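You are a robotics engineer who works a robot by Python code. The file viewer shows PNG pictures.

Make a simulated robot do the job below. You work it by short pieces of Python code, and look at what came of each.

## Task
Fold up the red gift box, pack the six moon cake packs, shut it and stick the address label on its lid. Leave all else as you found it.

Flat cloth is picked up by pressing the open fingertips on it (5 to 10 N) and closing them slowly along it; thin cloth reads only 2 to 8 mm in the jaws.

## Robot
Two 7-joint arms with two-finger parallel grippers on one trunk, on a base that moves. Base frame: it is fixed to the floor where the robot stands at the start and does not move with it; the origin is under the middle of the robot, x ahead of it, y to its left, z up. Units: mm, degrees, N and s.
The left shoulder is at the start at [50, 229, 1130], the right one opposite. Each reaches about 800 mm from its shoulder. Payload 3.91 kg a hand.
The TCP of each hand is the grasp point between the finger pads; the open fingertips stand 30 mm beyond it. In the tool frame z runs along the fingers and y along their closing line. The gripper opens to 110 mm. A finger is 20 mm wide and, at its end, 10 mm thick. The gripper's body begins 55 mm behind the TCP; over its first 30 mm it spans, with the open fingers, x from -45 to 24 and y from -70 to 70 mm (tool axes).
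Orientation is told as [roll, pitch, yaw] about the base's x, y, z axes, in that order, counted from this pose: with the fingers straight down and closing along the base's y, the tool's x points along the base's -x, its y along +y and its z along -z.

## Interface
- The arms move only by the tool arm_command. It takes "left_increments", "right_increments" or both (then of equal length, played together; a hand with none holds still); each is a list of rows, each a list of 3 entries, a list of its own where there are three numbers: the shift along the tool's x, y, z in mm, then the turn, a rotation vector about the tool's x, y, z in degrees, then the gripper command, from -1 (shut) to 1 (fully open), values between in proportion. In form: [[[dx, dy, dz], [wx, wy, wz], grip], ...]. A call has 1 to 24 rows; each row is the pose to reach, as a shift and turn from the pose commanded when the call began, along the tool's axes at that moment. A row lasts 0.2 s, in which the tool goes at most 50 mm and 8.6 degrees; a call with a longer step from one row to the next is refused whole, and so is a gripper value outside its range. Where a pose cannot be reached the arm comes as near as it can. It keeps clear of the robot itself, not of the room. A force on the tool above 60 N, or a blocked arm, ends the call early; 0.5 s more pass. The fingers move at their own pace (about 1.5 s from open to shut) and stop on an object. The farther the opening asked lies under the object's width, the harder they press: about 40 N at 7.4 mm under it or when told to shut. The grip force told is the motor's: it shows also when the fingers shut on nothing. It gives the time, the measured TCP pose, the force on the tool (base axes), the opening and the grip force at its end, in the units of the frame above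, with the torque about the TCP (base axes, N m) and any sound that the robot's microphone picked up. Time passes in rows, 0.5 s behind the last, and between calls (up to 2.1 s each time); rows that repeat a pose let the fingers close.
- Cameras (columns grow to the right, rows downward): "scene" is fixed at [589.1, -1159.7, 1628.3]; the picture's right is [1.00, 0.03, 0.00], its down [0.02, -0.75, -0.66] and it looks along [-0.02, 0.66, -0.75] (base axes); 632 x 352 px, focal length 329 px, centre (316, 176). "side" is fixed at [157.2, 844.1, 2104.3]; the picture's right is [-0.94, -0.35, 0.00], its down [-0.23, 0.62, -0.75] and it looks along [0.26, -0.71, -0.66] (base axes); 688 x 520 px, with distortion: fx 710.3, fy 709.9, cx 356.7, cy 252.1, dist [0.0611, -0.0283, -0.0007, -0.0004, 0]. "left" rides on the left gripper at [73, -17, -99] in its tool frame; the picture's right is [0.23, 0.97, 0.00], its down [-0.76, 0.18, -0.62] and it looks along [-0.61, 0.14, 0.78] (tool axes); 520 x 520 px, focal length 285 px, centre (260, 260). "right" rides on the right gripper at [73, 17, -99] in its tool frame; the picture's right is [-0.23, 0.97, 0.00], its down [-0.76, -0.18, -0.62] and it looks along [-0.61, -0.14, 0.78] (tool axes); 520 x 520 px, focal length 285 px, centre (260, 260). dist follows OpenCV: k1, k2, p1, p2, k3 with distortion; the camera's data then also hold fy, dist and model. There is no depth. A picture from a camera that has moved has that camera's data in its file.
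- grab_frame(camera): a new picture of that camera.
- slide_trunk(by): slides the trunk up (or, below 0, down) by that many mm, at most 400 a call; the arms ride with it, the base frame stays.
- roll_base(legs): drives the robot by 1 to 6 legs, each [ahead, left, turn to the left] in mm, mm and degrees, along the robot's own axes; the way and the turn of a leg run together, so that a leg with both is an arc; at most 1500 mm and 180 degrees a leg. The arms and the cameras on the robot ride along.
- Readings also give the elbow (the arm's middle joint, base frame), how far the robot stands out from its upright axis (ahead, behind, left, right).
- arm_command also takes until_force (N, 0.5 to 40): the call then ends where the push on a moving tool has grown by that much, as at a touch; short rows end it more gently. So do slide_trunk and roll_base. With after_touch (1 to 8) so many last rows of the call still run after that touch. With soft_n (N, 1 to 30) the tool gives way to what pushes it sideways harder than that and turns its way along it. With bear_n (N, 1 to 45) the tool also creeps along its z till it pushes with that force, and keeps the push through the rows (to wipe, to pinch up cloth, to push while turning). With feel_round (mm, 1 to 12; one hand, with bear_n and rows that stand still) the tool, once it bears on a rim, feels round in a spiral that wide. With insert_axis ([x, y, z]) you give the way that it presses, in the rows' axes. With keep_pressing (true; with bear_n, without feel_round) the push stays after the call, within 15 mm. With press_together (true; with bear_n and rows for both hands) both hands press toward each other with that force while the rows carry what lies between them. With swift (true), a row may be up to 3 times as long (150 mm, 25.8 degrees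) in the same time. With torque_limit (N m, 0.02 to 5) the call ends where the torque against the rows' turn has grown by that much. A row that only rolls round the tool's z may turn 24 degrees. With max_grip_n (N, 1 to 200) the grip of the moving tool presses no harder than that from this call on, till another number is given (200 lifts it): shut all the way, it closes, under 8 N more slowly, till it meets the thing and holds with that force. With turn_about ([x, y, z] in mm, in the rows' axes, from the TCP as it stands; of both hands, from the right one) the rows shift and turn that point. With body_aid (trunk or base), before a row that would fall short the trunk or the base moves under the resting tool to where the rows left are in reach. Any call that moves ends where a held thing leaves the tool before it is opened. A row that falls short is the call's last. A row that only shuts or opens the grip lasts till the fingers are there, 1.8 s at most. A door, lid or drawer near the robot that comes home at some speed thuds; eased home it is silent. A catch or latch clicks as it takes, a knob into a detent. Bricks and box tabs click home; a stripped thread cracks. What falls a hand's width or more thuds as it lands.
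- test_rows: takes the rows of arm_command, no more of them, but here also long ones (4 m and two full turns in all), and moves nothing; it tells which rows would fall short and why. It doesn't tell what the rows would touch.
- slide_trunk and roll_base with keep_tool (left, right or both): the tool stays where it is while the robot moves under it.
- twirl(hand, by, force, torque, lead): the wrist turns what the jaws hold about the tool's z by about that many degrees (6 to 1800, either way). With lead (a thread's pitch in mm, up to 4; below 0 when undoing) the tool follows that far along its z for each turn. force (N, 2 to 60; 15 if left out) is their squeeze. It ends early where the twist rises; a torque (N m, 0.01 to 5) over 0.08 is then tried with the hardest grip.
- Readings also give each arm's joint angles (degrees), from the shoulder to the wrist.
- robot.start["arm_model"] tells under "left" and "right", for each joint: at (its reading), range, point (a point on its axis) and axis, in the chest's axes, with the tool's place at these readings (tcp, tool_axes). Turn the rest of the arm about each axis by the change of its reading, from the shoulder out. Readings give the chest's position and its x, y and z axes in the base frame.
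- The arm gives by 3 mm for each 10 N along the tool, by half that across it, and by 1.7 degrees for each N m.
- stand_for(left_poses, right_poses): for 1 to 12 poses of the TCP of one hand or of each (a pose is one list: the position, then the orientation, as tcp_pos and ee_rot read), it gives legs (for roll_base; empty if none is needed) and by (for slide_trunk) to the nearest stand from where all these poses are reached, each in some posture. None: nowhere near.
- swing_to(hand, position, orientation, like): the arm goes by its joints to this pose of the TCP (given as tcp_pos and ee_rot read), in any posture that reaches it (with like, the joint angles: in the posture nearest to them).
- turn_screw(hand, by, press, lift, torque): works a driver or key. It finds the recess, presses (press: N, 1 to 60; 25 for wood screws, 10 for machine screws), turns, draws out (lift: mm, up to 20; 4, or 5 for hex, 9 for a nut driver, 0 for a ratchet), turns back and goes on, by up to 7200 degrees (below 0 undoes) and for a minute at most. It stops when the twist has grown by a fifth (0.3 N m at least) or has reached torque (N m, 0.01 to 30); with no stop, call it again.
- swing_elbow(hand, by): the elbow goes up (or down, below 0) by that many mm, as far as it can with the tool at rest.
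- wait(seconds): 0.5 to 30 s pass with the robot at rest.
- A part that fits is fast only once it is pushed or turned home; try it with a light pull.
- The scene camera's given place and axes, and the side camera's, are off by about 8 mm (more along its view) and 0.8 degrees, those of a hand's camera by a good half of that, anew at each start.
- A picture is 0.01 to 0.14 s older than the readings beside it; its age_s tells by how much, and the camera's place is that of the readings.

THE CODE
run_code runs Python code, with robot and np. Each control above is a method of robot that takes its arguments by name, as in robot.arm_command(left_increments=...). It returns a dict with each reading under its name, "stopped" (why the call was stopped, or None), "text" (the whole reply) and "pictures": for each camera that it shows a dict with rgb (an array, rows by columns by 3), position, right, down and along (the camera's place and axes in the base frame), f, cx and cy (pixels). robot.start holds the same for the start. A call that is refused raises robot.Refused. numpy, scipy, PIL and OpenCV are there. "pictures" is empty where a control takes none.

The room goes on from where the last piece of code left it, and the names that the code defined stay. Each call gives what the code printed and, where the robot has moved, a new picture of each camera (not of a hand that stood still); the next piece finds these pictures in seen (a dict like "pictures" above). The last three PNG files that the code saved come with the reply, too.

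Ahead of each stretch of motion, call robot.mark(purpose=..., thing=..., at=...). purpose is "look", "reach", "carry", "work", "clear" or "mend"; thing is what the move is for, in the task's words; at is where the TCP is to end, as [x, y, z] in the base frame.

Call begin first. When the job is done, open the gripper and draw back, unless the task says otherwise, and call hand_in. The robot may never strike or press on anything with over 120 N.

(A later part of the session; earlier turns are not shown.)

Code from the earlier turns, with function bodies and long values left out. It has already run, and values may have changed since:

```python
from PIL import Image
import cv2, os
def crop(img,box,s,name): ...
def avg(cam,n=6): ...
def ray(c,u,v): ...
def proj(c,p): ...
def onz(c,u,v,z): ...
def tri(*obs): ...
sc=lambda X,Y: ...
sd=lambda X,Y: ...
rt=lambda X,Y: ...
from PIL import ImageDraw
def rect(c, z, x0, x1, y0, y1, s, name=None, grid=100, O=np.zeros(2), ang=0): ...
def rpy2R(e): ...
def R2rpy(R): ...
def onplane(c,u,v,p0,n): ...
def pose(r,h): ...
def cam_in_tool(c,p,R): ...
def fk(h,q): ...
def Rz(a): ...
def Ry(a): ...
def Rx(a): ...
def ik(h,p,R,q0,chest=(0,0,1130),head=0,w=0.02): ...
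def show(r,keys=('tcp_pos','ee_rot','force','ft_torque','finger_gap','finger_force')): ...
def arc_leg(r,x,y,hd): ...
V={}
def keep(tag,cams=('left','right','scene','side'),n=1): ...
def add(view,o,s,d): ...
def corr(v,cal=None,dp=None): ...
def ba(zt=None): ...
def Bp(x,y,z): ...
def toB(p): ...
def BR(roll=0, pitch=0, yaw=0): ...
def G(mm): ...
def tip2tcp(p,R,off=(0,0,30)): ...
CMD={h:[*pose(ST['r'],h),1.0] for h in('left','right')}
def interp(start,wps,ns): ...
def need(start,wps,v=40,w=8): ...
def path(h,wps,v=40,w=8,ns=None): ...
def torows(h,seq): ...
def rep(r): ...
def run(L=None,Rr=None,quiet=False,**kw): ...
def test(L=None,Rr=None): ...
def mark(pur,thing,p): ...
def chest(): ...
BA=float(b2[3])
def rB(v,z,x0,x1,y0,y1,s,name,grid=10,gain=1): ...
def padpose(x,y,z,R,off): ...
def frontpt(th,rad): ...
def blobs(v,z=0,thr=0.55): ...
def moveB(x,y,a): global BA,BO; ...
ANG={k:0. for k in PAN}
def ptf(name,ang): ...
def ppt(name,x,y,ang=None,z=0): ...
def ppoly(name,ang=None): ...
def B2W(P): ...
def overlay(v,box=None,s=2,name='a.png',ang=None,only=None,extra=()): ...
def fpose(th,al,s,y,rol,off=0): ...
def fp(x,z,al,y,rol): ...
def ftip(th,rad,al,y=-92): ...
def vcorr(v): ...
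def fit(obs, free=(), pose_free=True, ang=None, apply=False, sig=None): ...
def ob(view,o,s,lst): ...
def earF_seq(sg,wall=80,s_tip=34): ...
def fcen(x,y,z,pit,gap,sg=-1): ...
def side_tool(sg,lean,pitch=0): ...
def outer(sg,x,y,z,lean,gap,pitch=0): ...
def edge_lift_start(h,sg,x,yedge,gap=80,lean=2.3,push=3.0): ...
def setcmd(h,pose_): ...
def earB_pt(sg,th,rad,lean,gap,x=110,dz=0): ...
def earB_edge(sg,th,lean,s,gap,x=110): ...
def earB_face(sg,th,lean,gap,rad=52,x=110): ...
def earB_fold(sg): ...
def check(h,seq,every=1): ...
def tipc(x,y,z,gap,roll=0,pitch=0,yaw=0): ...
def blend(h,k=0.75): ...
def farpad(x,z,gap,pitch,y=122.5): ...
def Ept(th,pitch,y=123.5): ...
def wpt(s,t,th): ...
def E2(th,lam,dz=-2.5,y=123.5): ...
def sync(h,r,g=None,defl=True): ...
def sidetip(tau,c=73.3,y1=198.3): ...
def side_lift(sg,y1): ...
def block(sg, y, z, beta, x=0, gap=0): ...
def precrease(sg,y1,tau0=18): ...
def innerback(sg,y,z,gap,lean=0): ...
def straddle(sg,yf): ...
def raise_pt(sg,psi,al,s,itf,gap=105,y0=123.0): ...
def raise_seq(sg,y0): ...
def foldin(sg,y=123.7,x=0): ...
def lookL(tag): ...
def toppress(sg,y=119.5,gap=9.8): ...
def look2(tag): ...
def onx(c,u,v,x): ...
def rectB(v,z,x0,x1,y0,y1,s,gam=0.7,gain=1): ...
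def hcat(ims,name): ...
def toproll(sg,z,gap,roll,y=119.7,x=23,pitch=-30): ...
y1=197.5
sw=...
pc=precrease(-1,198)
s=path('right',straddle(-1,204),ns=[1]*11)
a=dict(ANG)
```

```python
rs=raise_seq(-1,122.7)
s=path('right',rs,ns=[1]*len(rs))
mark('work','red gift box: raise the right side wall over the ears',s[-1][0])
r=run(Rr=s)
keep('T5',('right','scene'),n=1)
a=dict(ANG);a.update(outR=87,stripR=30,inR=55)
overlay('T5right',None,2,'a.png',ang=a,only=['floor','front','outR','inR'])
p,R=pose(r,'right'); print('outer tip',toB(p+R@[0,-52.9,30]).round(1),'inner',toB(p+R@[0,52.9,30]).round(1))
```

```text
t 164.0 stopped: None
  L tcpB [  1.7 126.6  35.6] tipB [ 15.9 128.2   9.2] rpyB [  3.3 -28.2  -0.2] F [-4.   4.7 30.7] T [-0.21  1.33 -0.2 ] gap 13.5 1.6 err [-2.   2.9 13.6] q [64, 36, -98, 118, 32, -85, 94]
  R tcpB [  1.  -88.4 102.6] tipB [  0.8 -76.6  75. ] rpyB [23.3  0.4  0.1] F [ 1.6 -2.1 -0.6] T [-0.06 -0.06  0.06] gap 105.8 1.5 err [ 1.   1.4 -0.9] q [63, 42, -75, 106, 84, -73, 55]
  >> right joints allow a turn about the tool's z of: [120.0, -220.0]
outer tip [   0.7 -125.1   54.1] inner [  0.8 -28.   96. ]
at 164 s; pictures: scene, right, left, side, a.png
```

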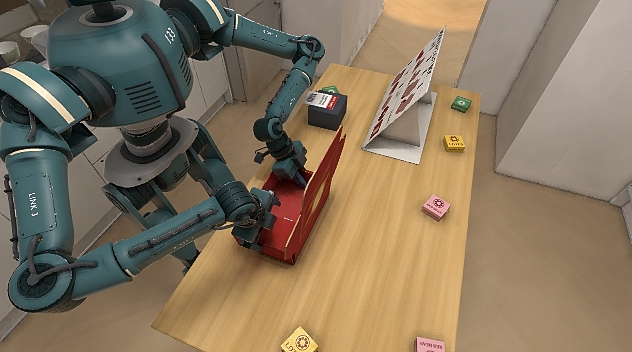

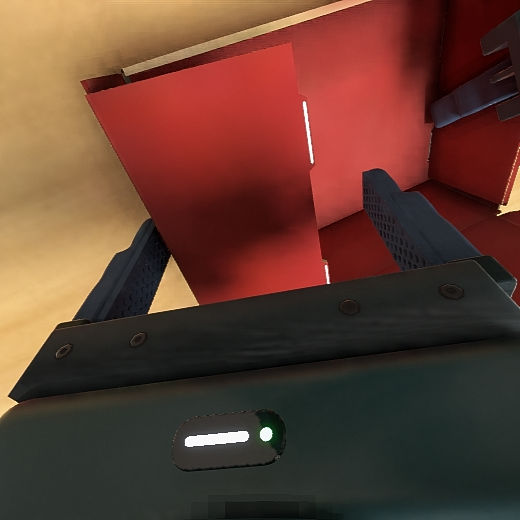

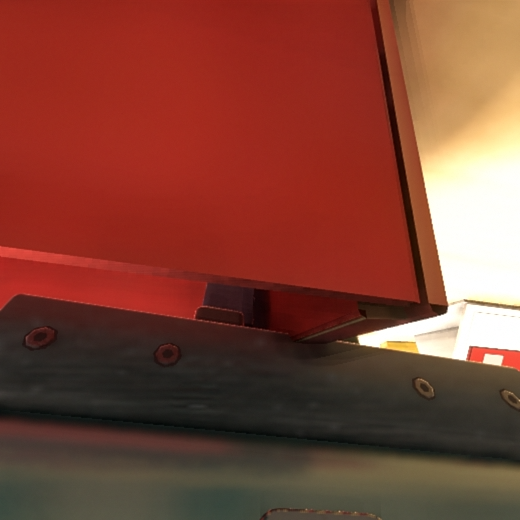

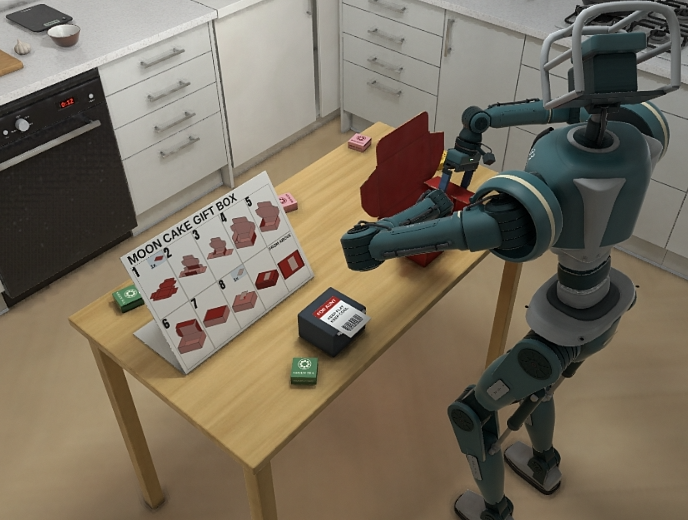

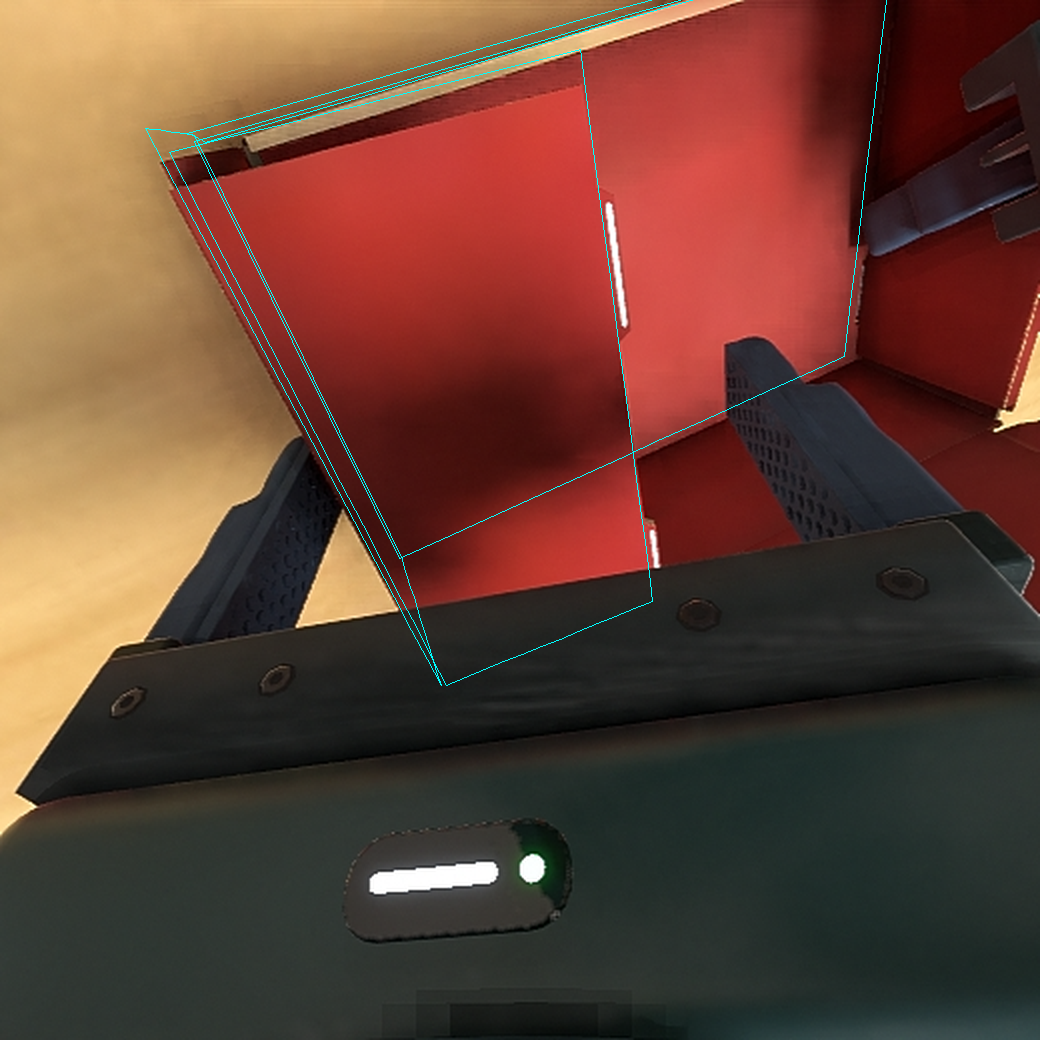

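```python
obs=ob('T5right',(0,0),2,[('inR',-72.7,-276,583,86),('inR',-75.3,-203,172,190),('outR',-79.4,-197.3,162,162),('front',-151.7,-120,250,150),('floor',76.9,115.9,857,358),('floor',-40,115.9,874,120)])
a=dict(ANG);a.update(outR=85,stripR=30,inR=55)
obs=obs[:5]
x=fit(obs,free=('outR','inR'),ang=a)
crop(V['T5right']['rgb'],(60,0,320,130),5,'a.png')
```

```text
pose [4.  9.2 0.4] sd [1.3 1.3 0.2] {'outR': (79.4, 0.7), 'inR': (59.1, 3.3)} res [2.1 1.7 3.1 0.6 3.4]
at 164 s; pictures: a.png
```

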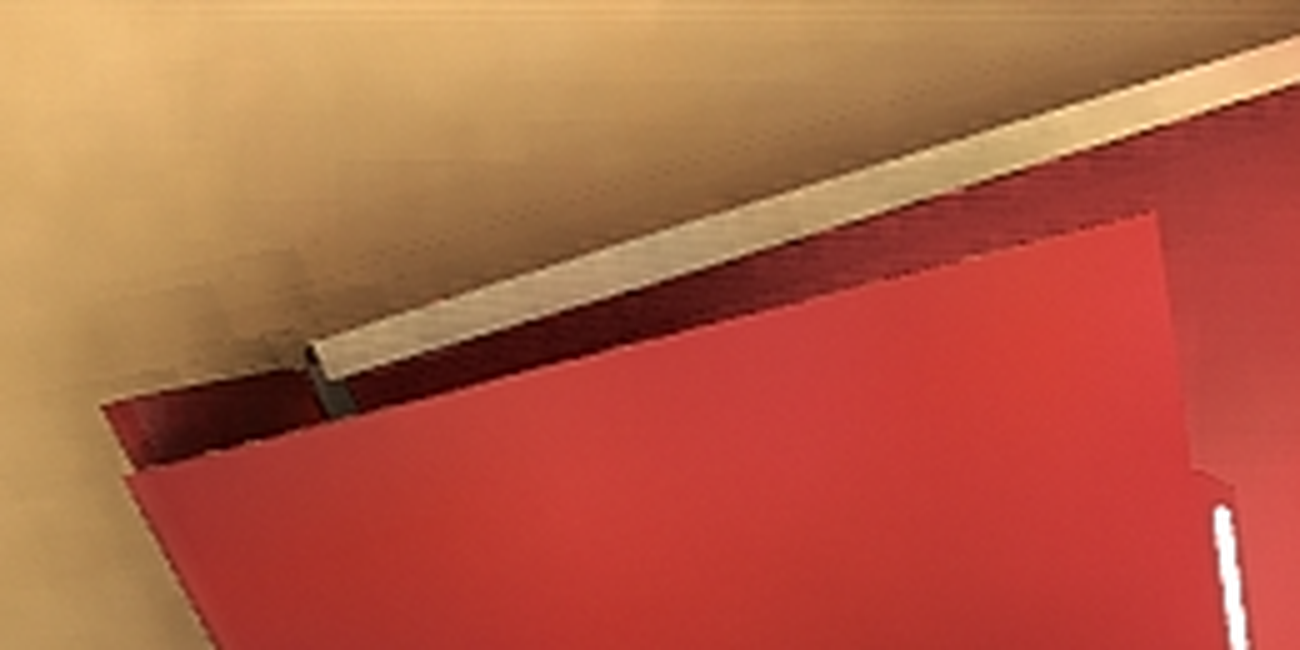

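```python
def onzB(v,u,w,z):
    c=corr(V[v]); d=c['along']+(u-c['cx'])/c['f']*c['right']+(w-c['cy'])/c['f']*c['down']
    o=toB(c['position']); d=Rz(-BA)@d
    return (o+d*(z-o[2])/d[2]).round(1)
print('front top end',onzB('T5right',60+320/5,362/5,72.6))
print('outer top',onzB('T5right',60+103/5,405/5,72.5))
print('far corner',onzB('T5right',857/2,358/2,0),'left wall foot',onzB('T5right',874/2,120/2,0))
print('front top far',onzB('T5right',60+1290/5,62/5,72.6))
d=np.abs(V['T5scene']['rgb'].astype(int)-V['T4scene']['rgb'].astype(int))
overlay('T4scene',(225,120,355,280),7,'a.png',only=['floor','front','back','lid','tuck'])
overlay('T5scene',(225,120,355,280),7,'b.png',only=['floor','front','back','lid','tuck'])
hcat([Image.open('a.png'),Image.open('b.png')],'b.png')
rectB('T5right',0,-90,90,60,135,6,0.7).save('a.png')
```

```text
front top end [ -73.4 -111.4   72.6]
outer top [ -74.5 -126.3   72.5]
far corner [ 82.5 131.9   0. ] left wall foot [-24.1 123.6   0. ]
front top far [-74.1 -29.5  72.6]
at 164 s; pictures: b.png, a.png
```

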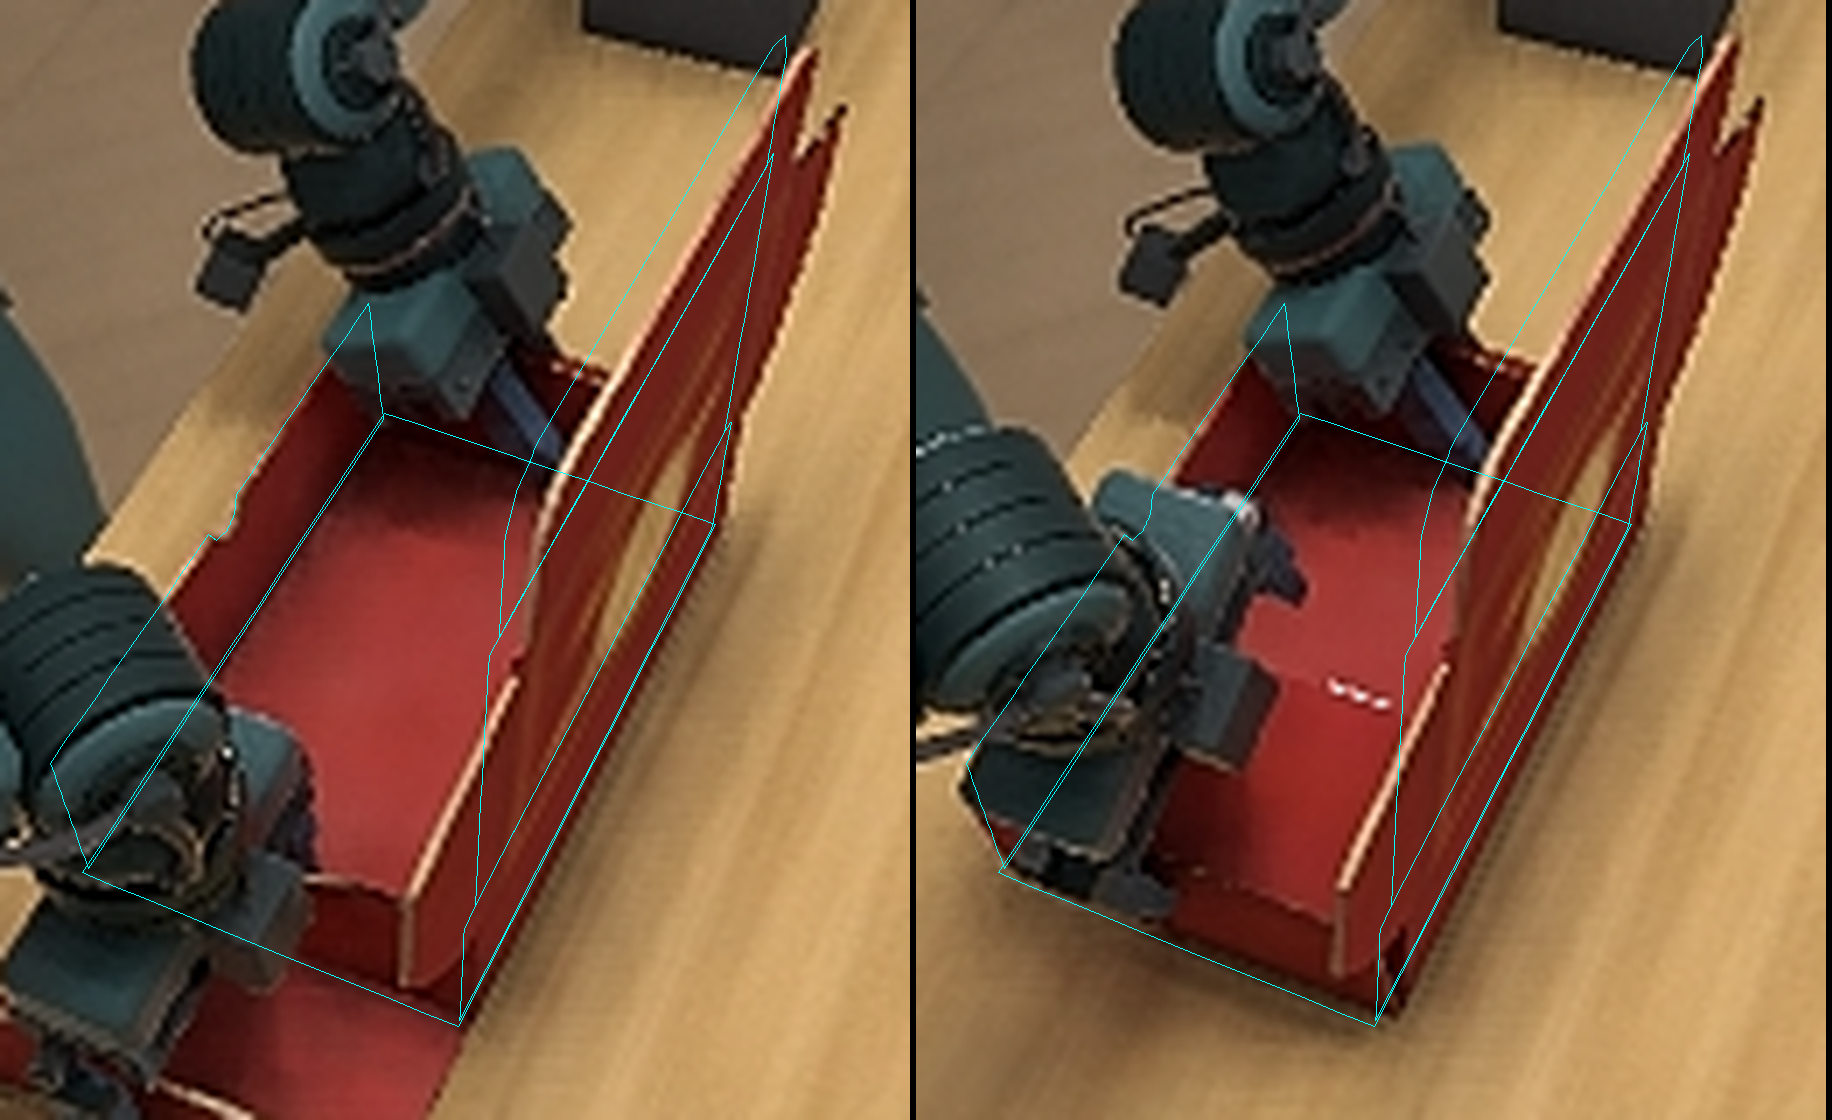

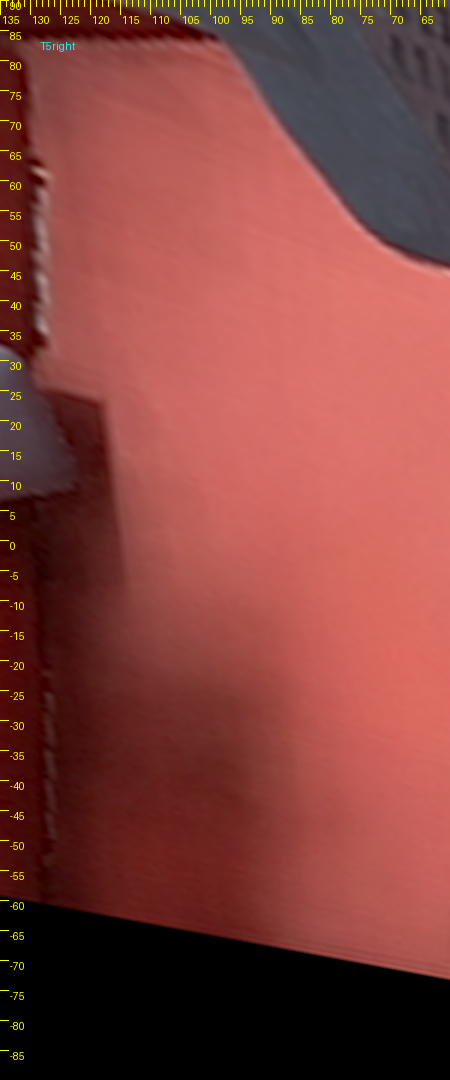

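```python
moveB(2.5,8,0)
blend('right',0.5)
seq=[outer(-1,0,126,56,25,105)]+foldin(-1,123.3)[:10]
mark('work','red gift box: fold the right inner wall down over the ears',seq[-1][0])
r=run(Rr=path('right',seq,ns=[1]*len(seq)))
keep('T6',('right','scene'),n=1)
a=dict(ANG);a.update(outR=90,stripR=45,inR=97)
overlay('T6right',None,2,'a.png',ang=a,only=['floor','front','outR','inR'])
print('front top end?')
```

```text
box [ 486.9 -642.1  853. ] -21.11
t 166.9 stopped: stopped in row 11 (right hand): the held thing left the tool; the commanded pose is now the measured one
  L tcpB [  4.  119.5  36.4] tipB [ 17.9 121.    9.8] rpyB [  2.9 -27.6  -0.1] F [2.1 0.3 5. ] T [-0.06  0.36 -0.06] gap 13.4 0.6 err [ 2.8  3.8 14.4] q [65, 37, -97, 118, 33, -84, 94]
  R tcpB [   3.  -112.8   66.9] tipB [   3.1 -109.1   37.1] rpyB [ 7.1 -0.2  0. ] F [1.4 1.7 1.8] T [ 0.04 -0.    0.01] gap 33.8 0.4 err [0.3 0.4 0.7] q [66, 37, -82, 104, 73, -81, 62]
  >> right joints allow a turn about the tool's z of: [130.0, -230.0] | stopped in row 11 (right hand): the held thing left the tool; the commanded pose is now the measured one
front top end?
at 167 s; pictures: scene, right, left, side, a.png
```

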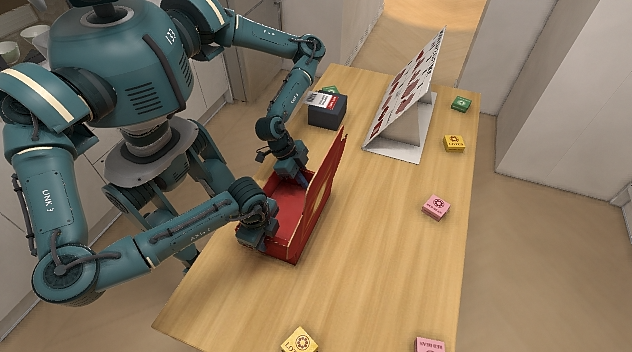

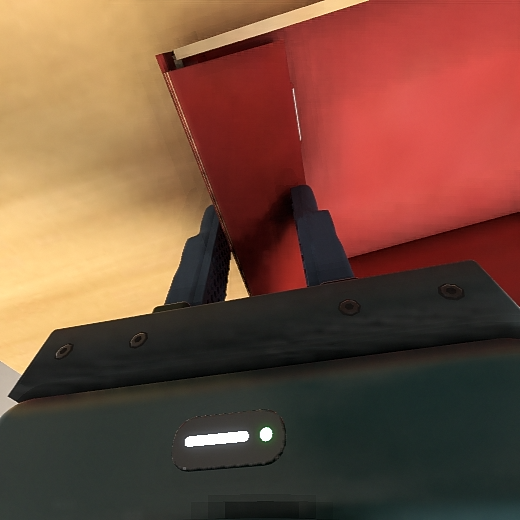

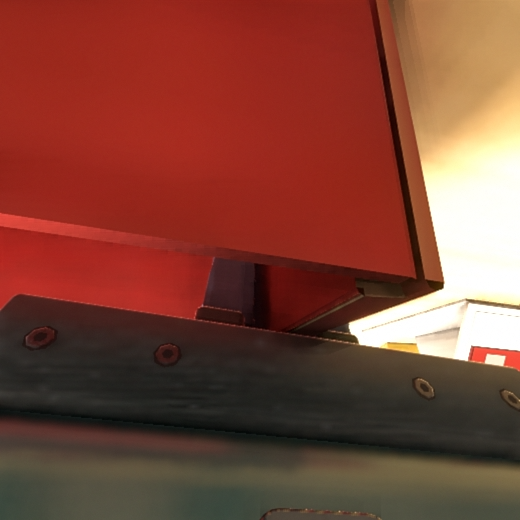

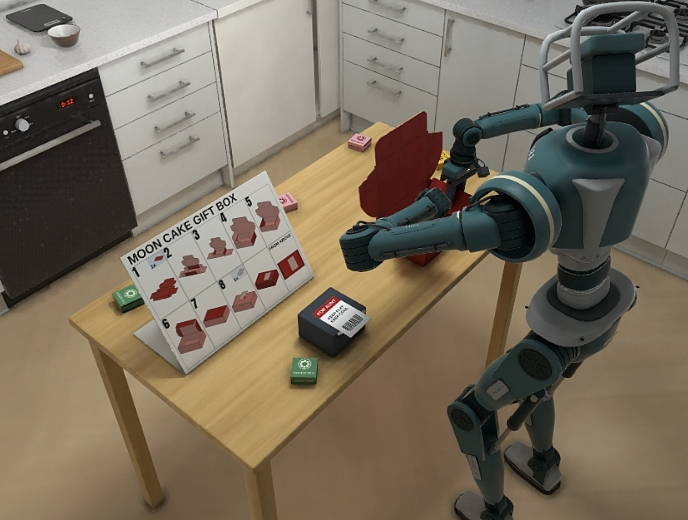

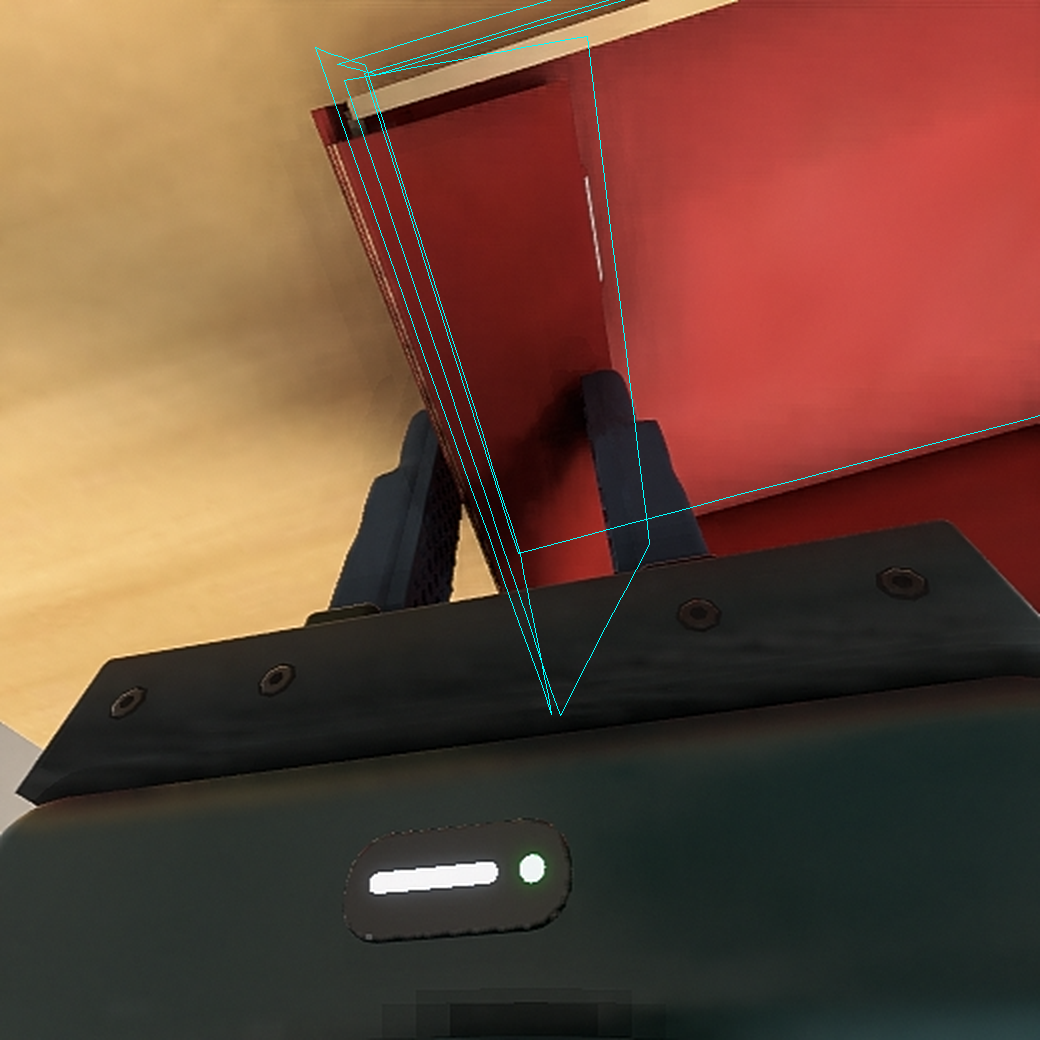

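```python
sync('left',r)
print('front top end',onzB('T6right',351/2,110/2,72.6),'far',onzB('T6right',700/2,0/2,72.6))
print('outer top corner',onzB('T6right',311/2,110/2,73.5))
print('back foot',onzB('T6right',700/2,515/2,0),onzB('T6right',1038/2,422/2,0))
p,R=pose(r,'right'); print('outer tip',toB(p+R@[0,-16.9,30]).round(1),'inner',toB(p+R@[0,16.9,30]).round(1))
crop(V['T6right']['rgb'],(140,20,260,110),10,'a.png')
```

```text
front top end [ -72.2 -120.3   72.6] far [-72.7 -70.3  72.6]
outer top corner [ -73.5 -125.4   73.5]
back foot [ 82.9 -48.1   0. ] [81.  86.7  0. ]
outer tip [   3.1 -125.9   35. ] inner [  3.1 -92.3  39.2]
at 167 s; pictures: a.png
```

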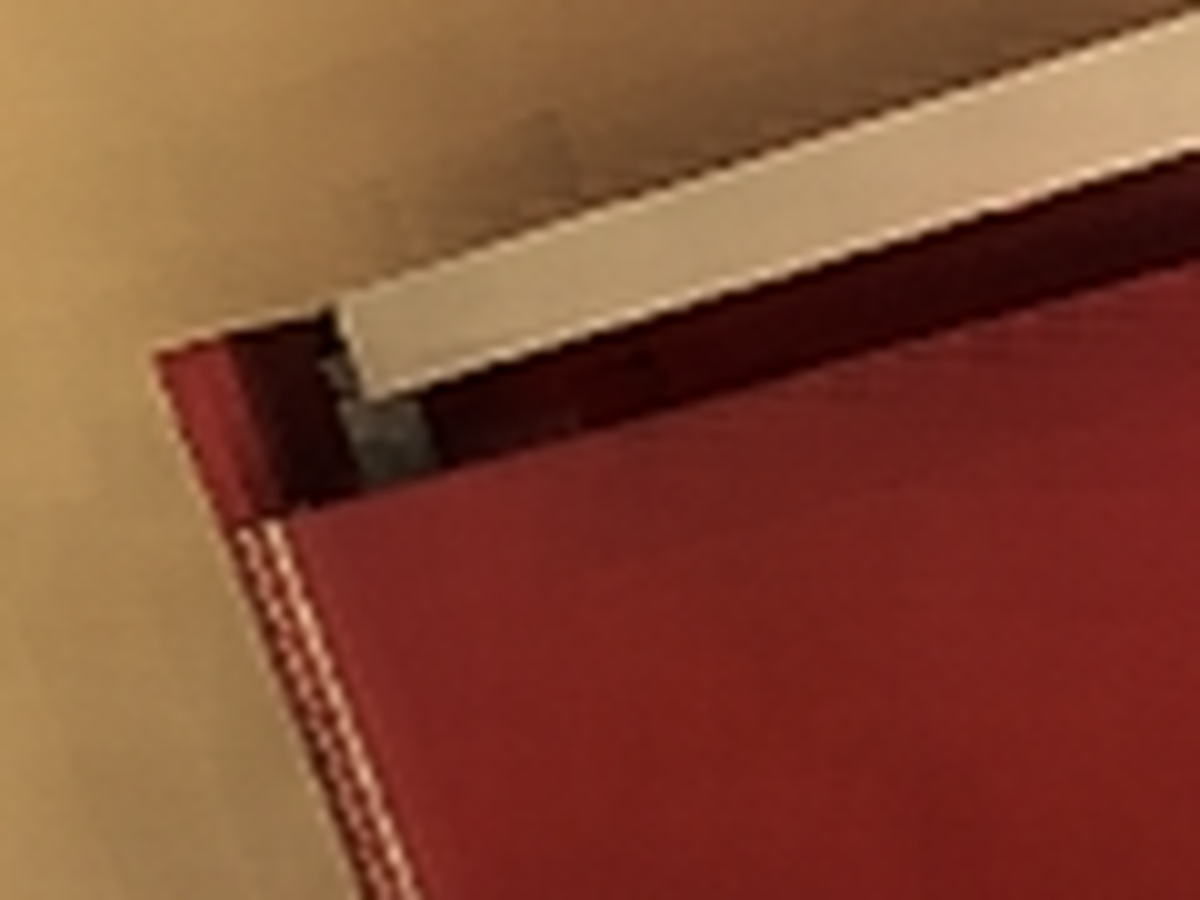

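```python
moveB(3,0.6,0.7)
seq=[outer(-1,0,124,z,al,g) for al,g,z in [(6,27,29),(3,20,27),(1,14,26),(0,10,26)]]+[tipc(0,-119.8,27,5.5),tipc(0,-119.8,27,5.5)]
mark('work','red gift box: press the right inner wall out against the ears',seq[-1][0])
p,R,g=CMD['left']
L=path('left',[(p+[0,0,-8],R,g)],ns=[3])
r=run(L=L,Rr=path('right',seq,ns=[1]*len(seq)))
keep('T7',('right',),n=3)
hcat([rectB('T7right',0,-85,-10,-130,-103,12,0.55),Image.fromarray(np.clip((V['T7right']['rgb']/255)**0.6*255,0,255).astype(np.uint8)).crop((110,0,330,220)).resize((900,900),Image.BICUBIC)],'a.png')
```

```text
box [ 490.  -642.6  853. ] -20.41
t 168.4 stopped: None
  L tcpB [  0.8 119.1  34.6] tipB [ 14.5 120.3   8. ] rpyB [  2.6 -27.3  -0.6] F [ 1.1  4.2 19.8] T [-0.2   0.98 -0.12] gap 13.3 0.9 err [-1.4  0.2  8. ] q [64, 37, -97, 118, 34, -84, 93]
  R tcpB [  -2.3 -121.4   61.2] tipB [  -2.4 -121.1   31.2] rpyB [ 0.6  0.3 -0.1] F [-3.9 -0.3  8.9] T [ 0.02  0.04 -0.01] gap 9.7 21.1 err [-2.3 -1.6  4.2] q [68, 34, -85, 102, 71, -86, 62]
  >> left joints allow a turn about the tool's z of: [300.0, -140.0] | right joints allow a turn about the tool's z of: [130.0, -240.0]
at 169 s; pictures: scene, right, side, a.png
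```

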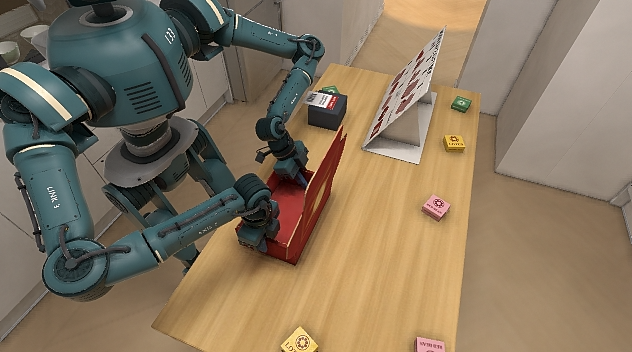

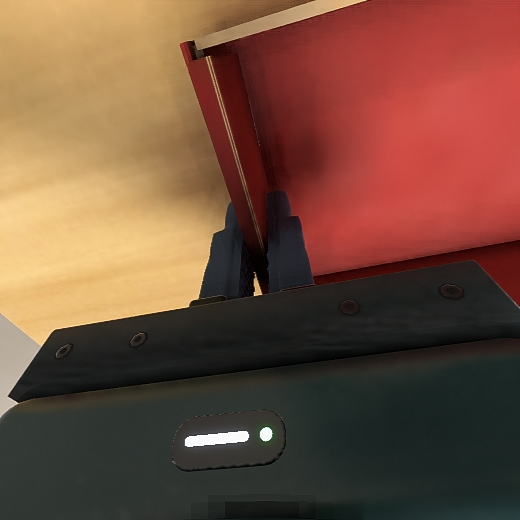

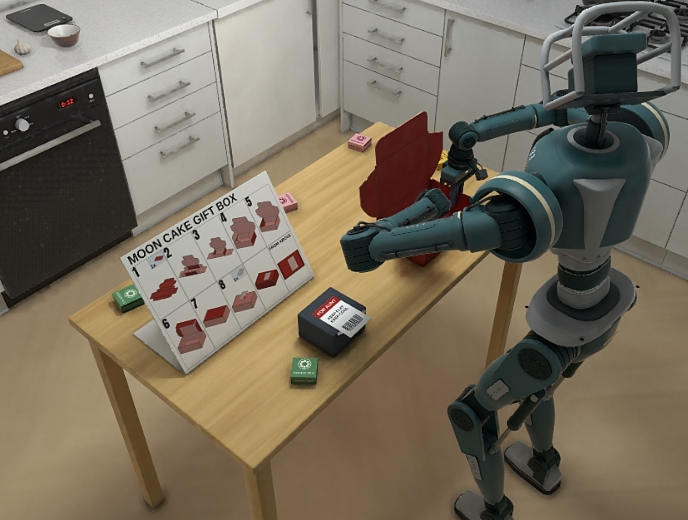

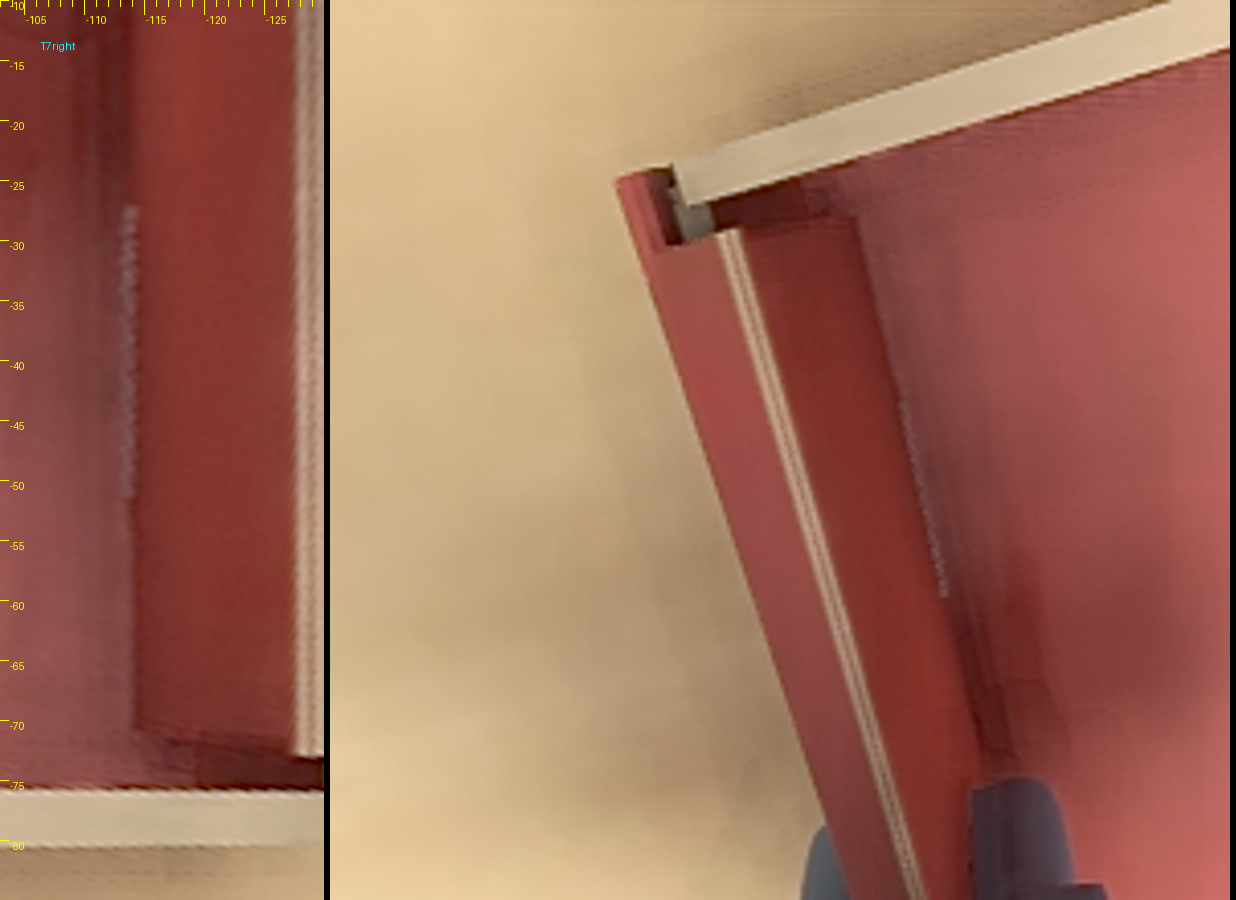

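```python
sync('right',r)
def toproll2(sg,x,z,pitch,roll,y,gap=13.2):
    p,R,g=tipc(x,sg*y,z,gap,pitch=pitch); P=Bp(x,sg*y,z+63); Q=Rz(BA)@Rx(sg*roll)@Rz(-BA)
    return (P+Q@(p-P),Q@R,g)
seq=[toproll2(-1,*a) for a in [(2,27,-4,1,121.7),(7,24,-11,2,122.2),(13,22,-18,3,122.7),(19,20,-25,3.5,123),(23,17,-30,3.5,123.3),(23,12,-30,3.5,123.5),(23,7,-30,3.5,123.7),(23,2,-30,3.5,123.7),(23,-3,-30,3.5,123.7)]]
check('right',seq)
mark('work','red gift box: press the right inner wall out and its top down till the tabs click',seq[-1][0])
p,R,g=CMD['left']
L=path('left',[(p+Rz(BA)@[0,1.8,-3],R,g)],ns=[3])
r=run(L=L,Rr=seq)
keep('T8',('right','scene'),n=3)
g=np.clip((V['T8right']['rgb']/255)**0.55*255,0,255).astype(np.uint8)
Image.fromarray(g).crop((50,200,290,360)).resize((1200,800),Image.BICUBIC).save('a.png')
```

```text
0 [   2. -123.   27.] 13 [ 67.  34. -86. 104.  66. -85.  65.] 0.0
1 [   7. -124.   24.] 13 [ 66.  36. -88. 108.  57. -83.  69.] 0.0
2 [  13. -126.   22.] 13 [ 65.  37. -89. 111.  48. -81.  73.] 0.0
3 [  19. -127.   20.] 13 [ 64.  38. -91. 114.  39. -80.  76.] 0.0
4 [  23. -127.   17.] 13 [ 62.  38. -92. 116.  31. -79.  79.] 0.0
5 [  23. -127.   12.] 13 [ 61.  38. -92. 115.  30. -78.  79.] 0.0
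6 [  23. -128.    7.] 13 [ 61.  38. -92. 114.  30. -78.  79.] 0.0
7 [  23. -128.    2.] 13 [ 60.  38. -93. 114.  29. -77.  79.] 0.0
8 [  23. -128.   -3.] 13 [ 60.  38. -93. 113.  29. -77.  79.] 0.0
t 171.1 stopped: None
  L tcpB [  0.  119.4  33.6] tipB [ 13.6 120.6   6.9] rpyB [  2.5 -27.   -0.6] F [ 3.3 -0.9 24.4] T [0.01 1.27 0.03] gap 13.3 0.1 err [-2.2 -1.3 10. ] q [64, 36, -97, 117, 34, -83, 93]
  R tcpB [   6.8 -120.9   36.8] tipB [  21.6 -122.3   10.7] rpyB [ -3.7 -29.4   2.1] F [-1.7  3.4 30.8] T [ 0.07  1.2  -0.08] gap 13.6 0.4 err [-1.2  5.1 13.8] q [62, 38, -94, 115, 31, -77, 80]
  >> left joints allow a turn about the tool's z of: [300.0, -140.0] | right joints allow a turn about the tool's z of: [150.0, -290.0] | heard: click, click
at 171 s; pictures: scene, right, side, a.png
```

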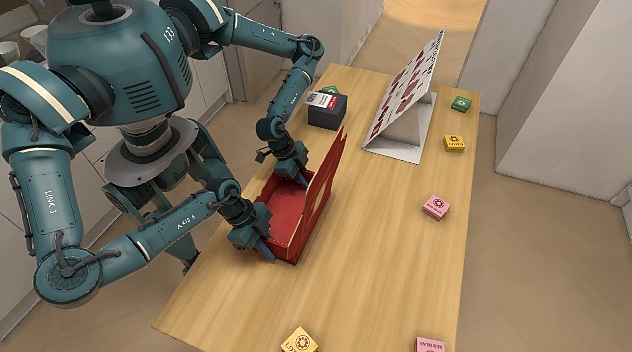

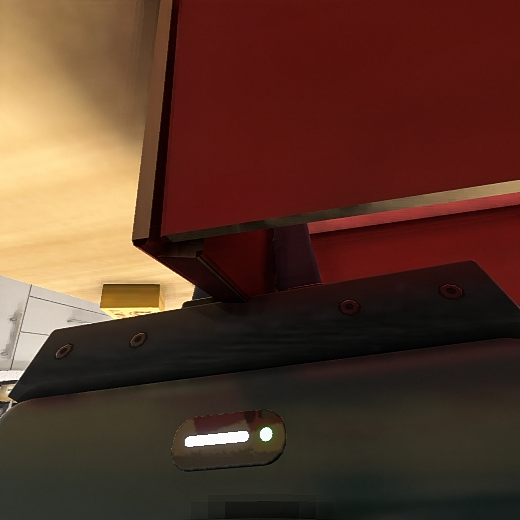

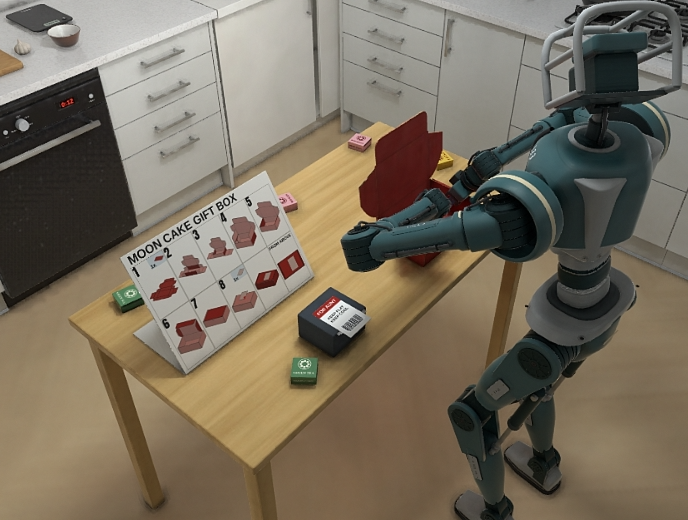

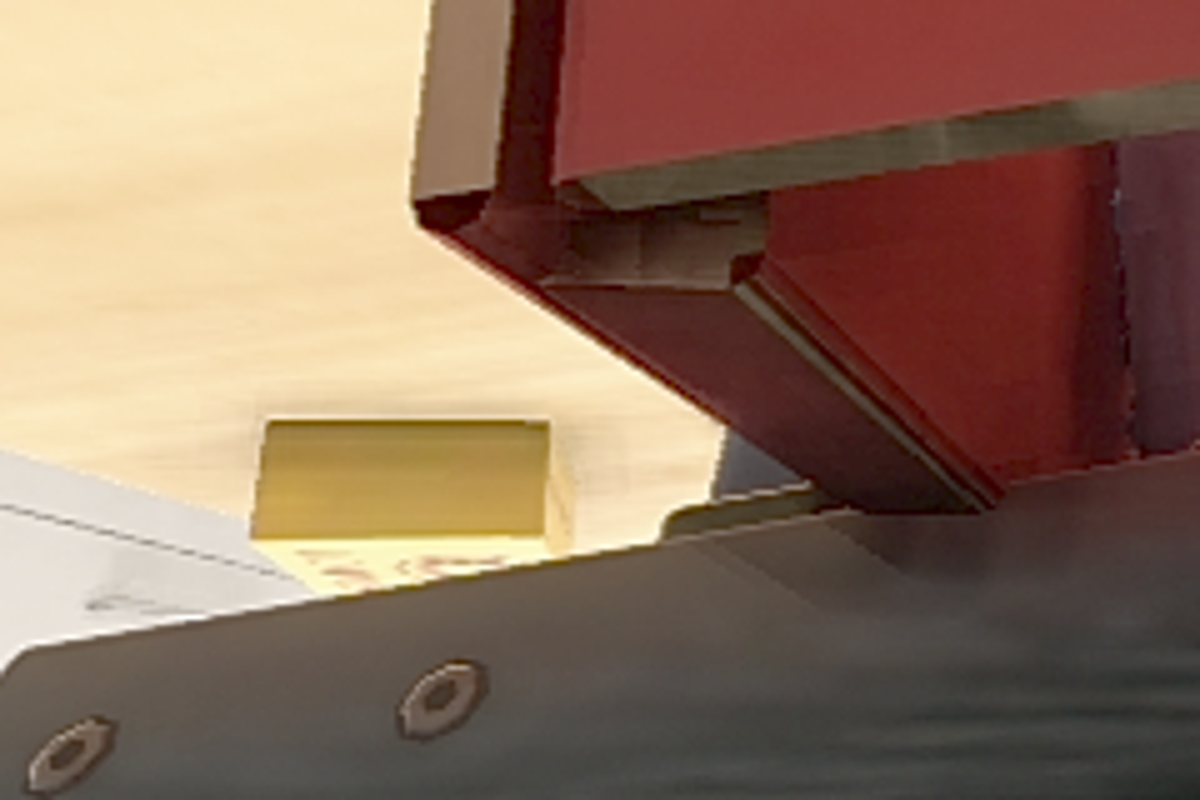

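```python
ANG.update(outR=90,stripR=87,inR=93,back=83)
keep('U',('scene','side'),n=6)
def rectW(v,z,cx,cy,half,s,gam=0.9):
    c=corr(V[v]); xs=np.arange(cx+half,cx-half,-1/s); ys=np.arange(cy+half,cy-half,-1/s)
    X,Y=np.meshgrid(xs,ys,indexing='ij'); P=np.stack([X,Y,np.full_like(X,z)],-1).reshape(-1,3)
    uv=proj(c,P).reshape(X.shape+(2,)).astype(np.float32)-0.5
    im=cv2.remap(c['rgb'],uv[...,0],uv[...,1],cv2.INTER_CUBIC).astype(np.float32)
    im=Image.fromarray(np.clip((np.clip(im,0,255)/255)**gam*255,0,255).astype(np.uint8)); d=ImageDraw.Draw(im)
    for y in range(int(np.ceil((cy-half)/10)*10),int(cy+half)+1,10):
        u=(cy+half-y)*s; d.line([(u,0),(u,8)],fill=(0,0,255))
        if y%20==0: d.text((u+2,8),str(y),fill=(0,0,255))
    for x in range(int(np.ceil((cx-half)/10)*10),int(cx+half)+1,10):
        u=(cx+half-x)*s; d.line([(0,u),(8,u)],fill=(0,0,255))
        if x%20==0: d.text((10,u),str(x),fill=(0,0,255))
    return im
PK0={'Y1':(558,-975),'P1':(828,-985),'P2':(915,-600),'Y2':(1035,-330),'G2':(1115,-115),'G1':(615,-60)}
def grid(ims,nc,name):
    w=max(i.width for i in ims)+4;h=max(i.height for i in ims)+4
    W=Image.new('RGB',(w*nc,h*int(np.ceil(len(ims)/nc))))
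    for k,i in enumerate(ims): W.paste(i,((k%nc)*w,(k//nc)*h))
    W.save(name)
grid([rectW('Uscene',881,*PK0[k],70,3.4) for k in PK0],3,'a.png')
grid([rectW('sside',881,*PK0[k],70,3.4) for k in PK0],3,'b.png')
```

```text
at 171 s; pictures: a.png, b.png
```

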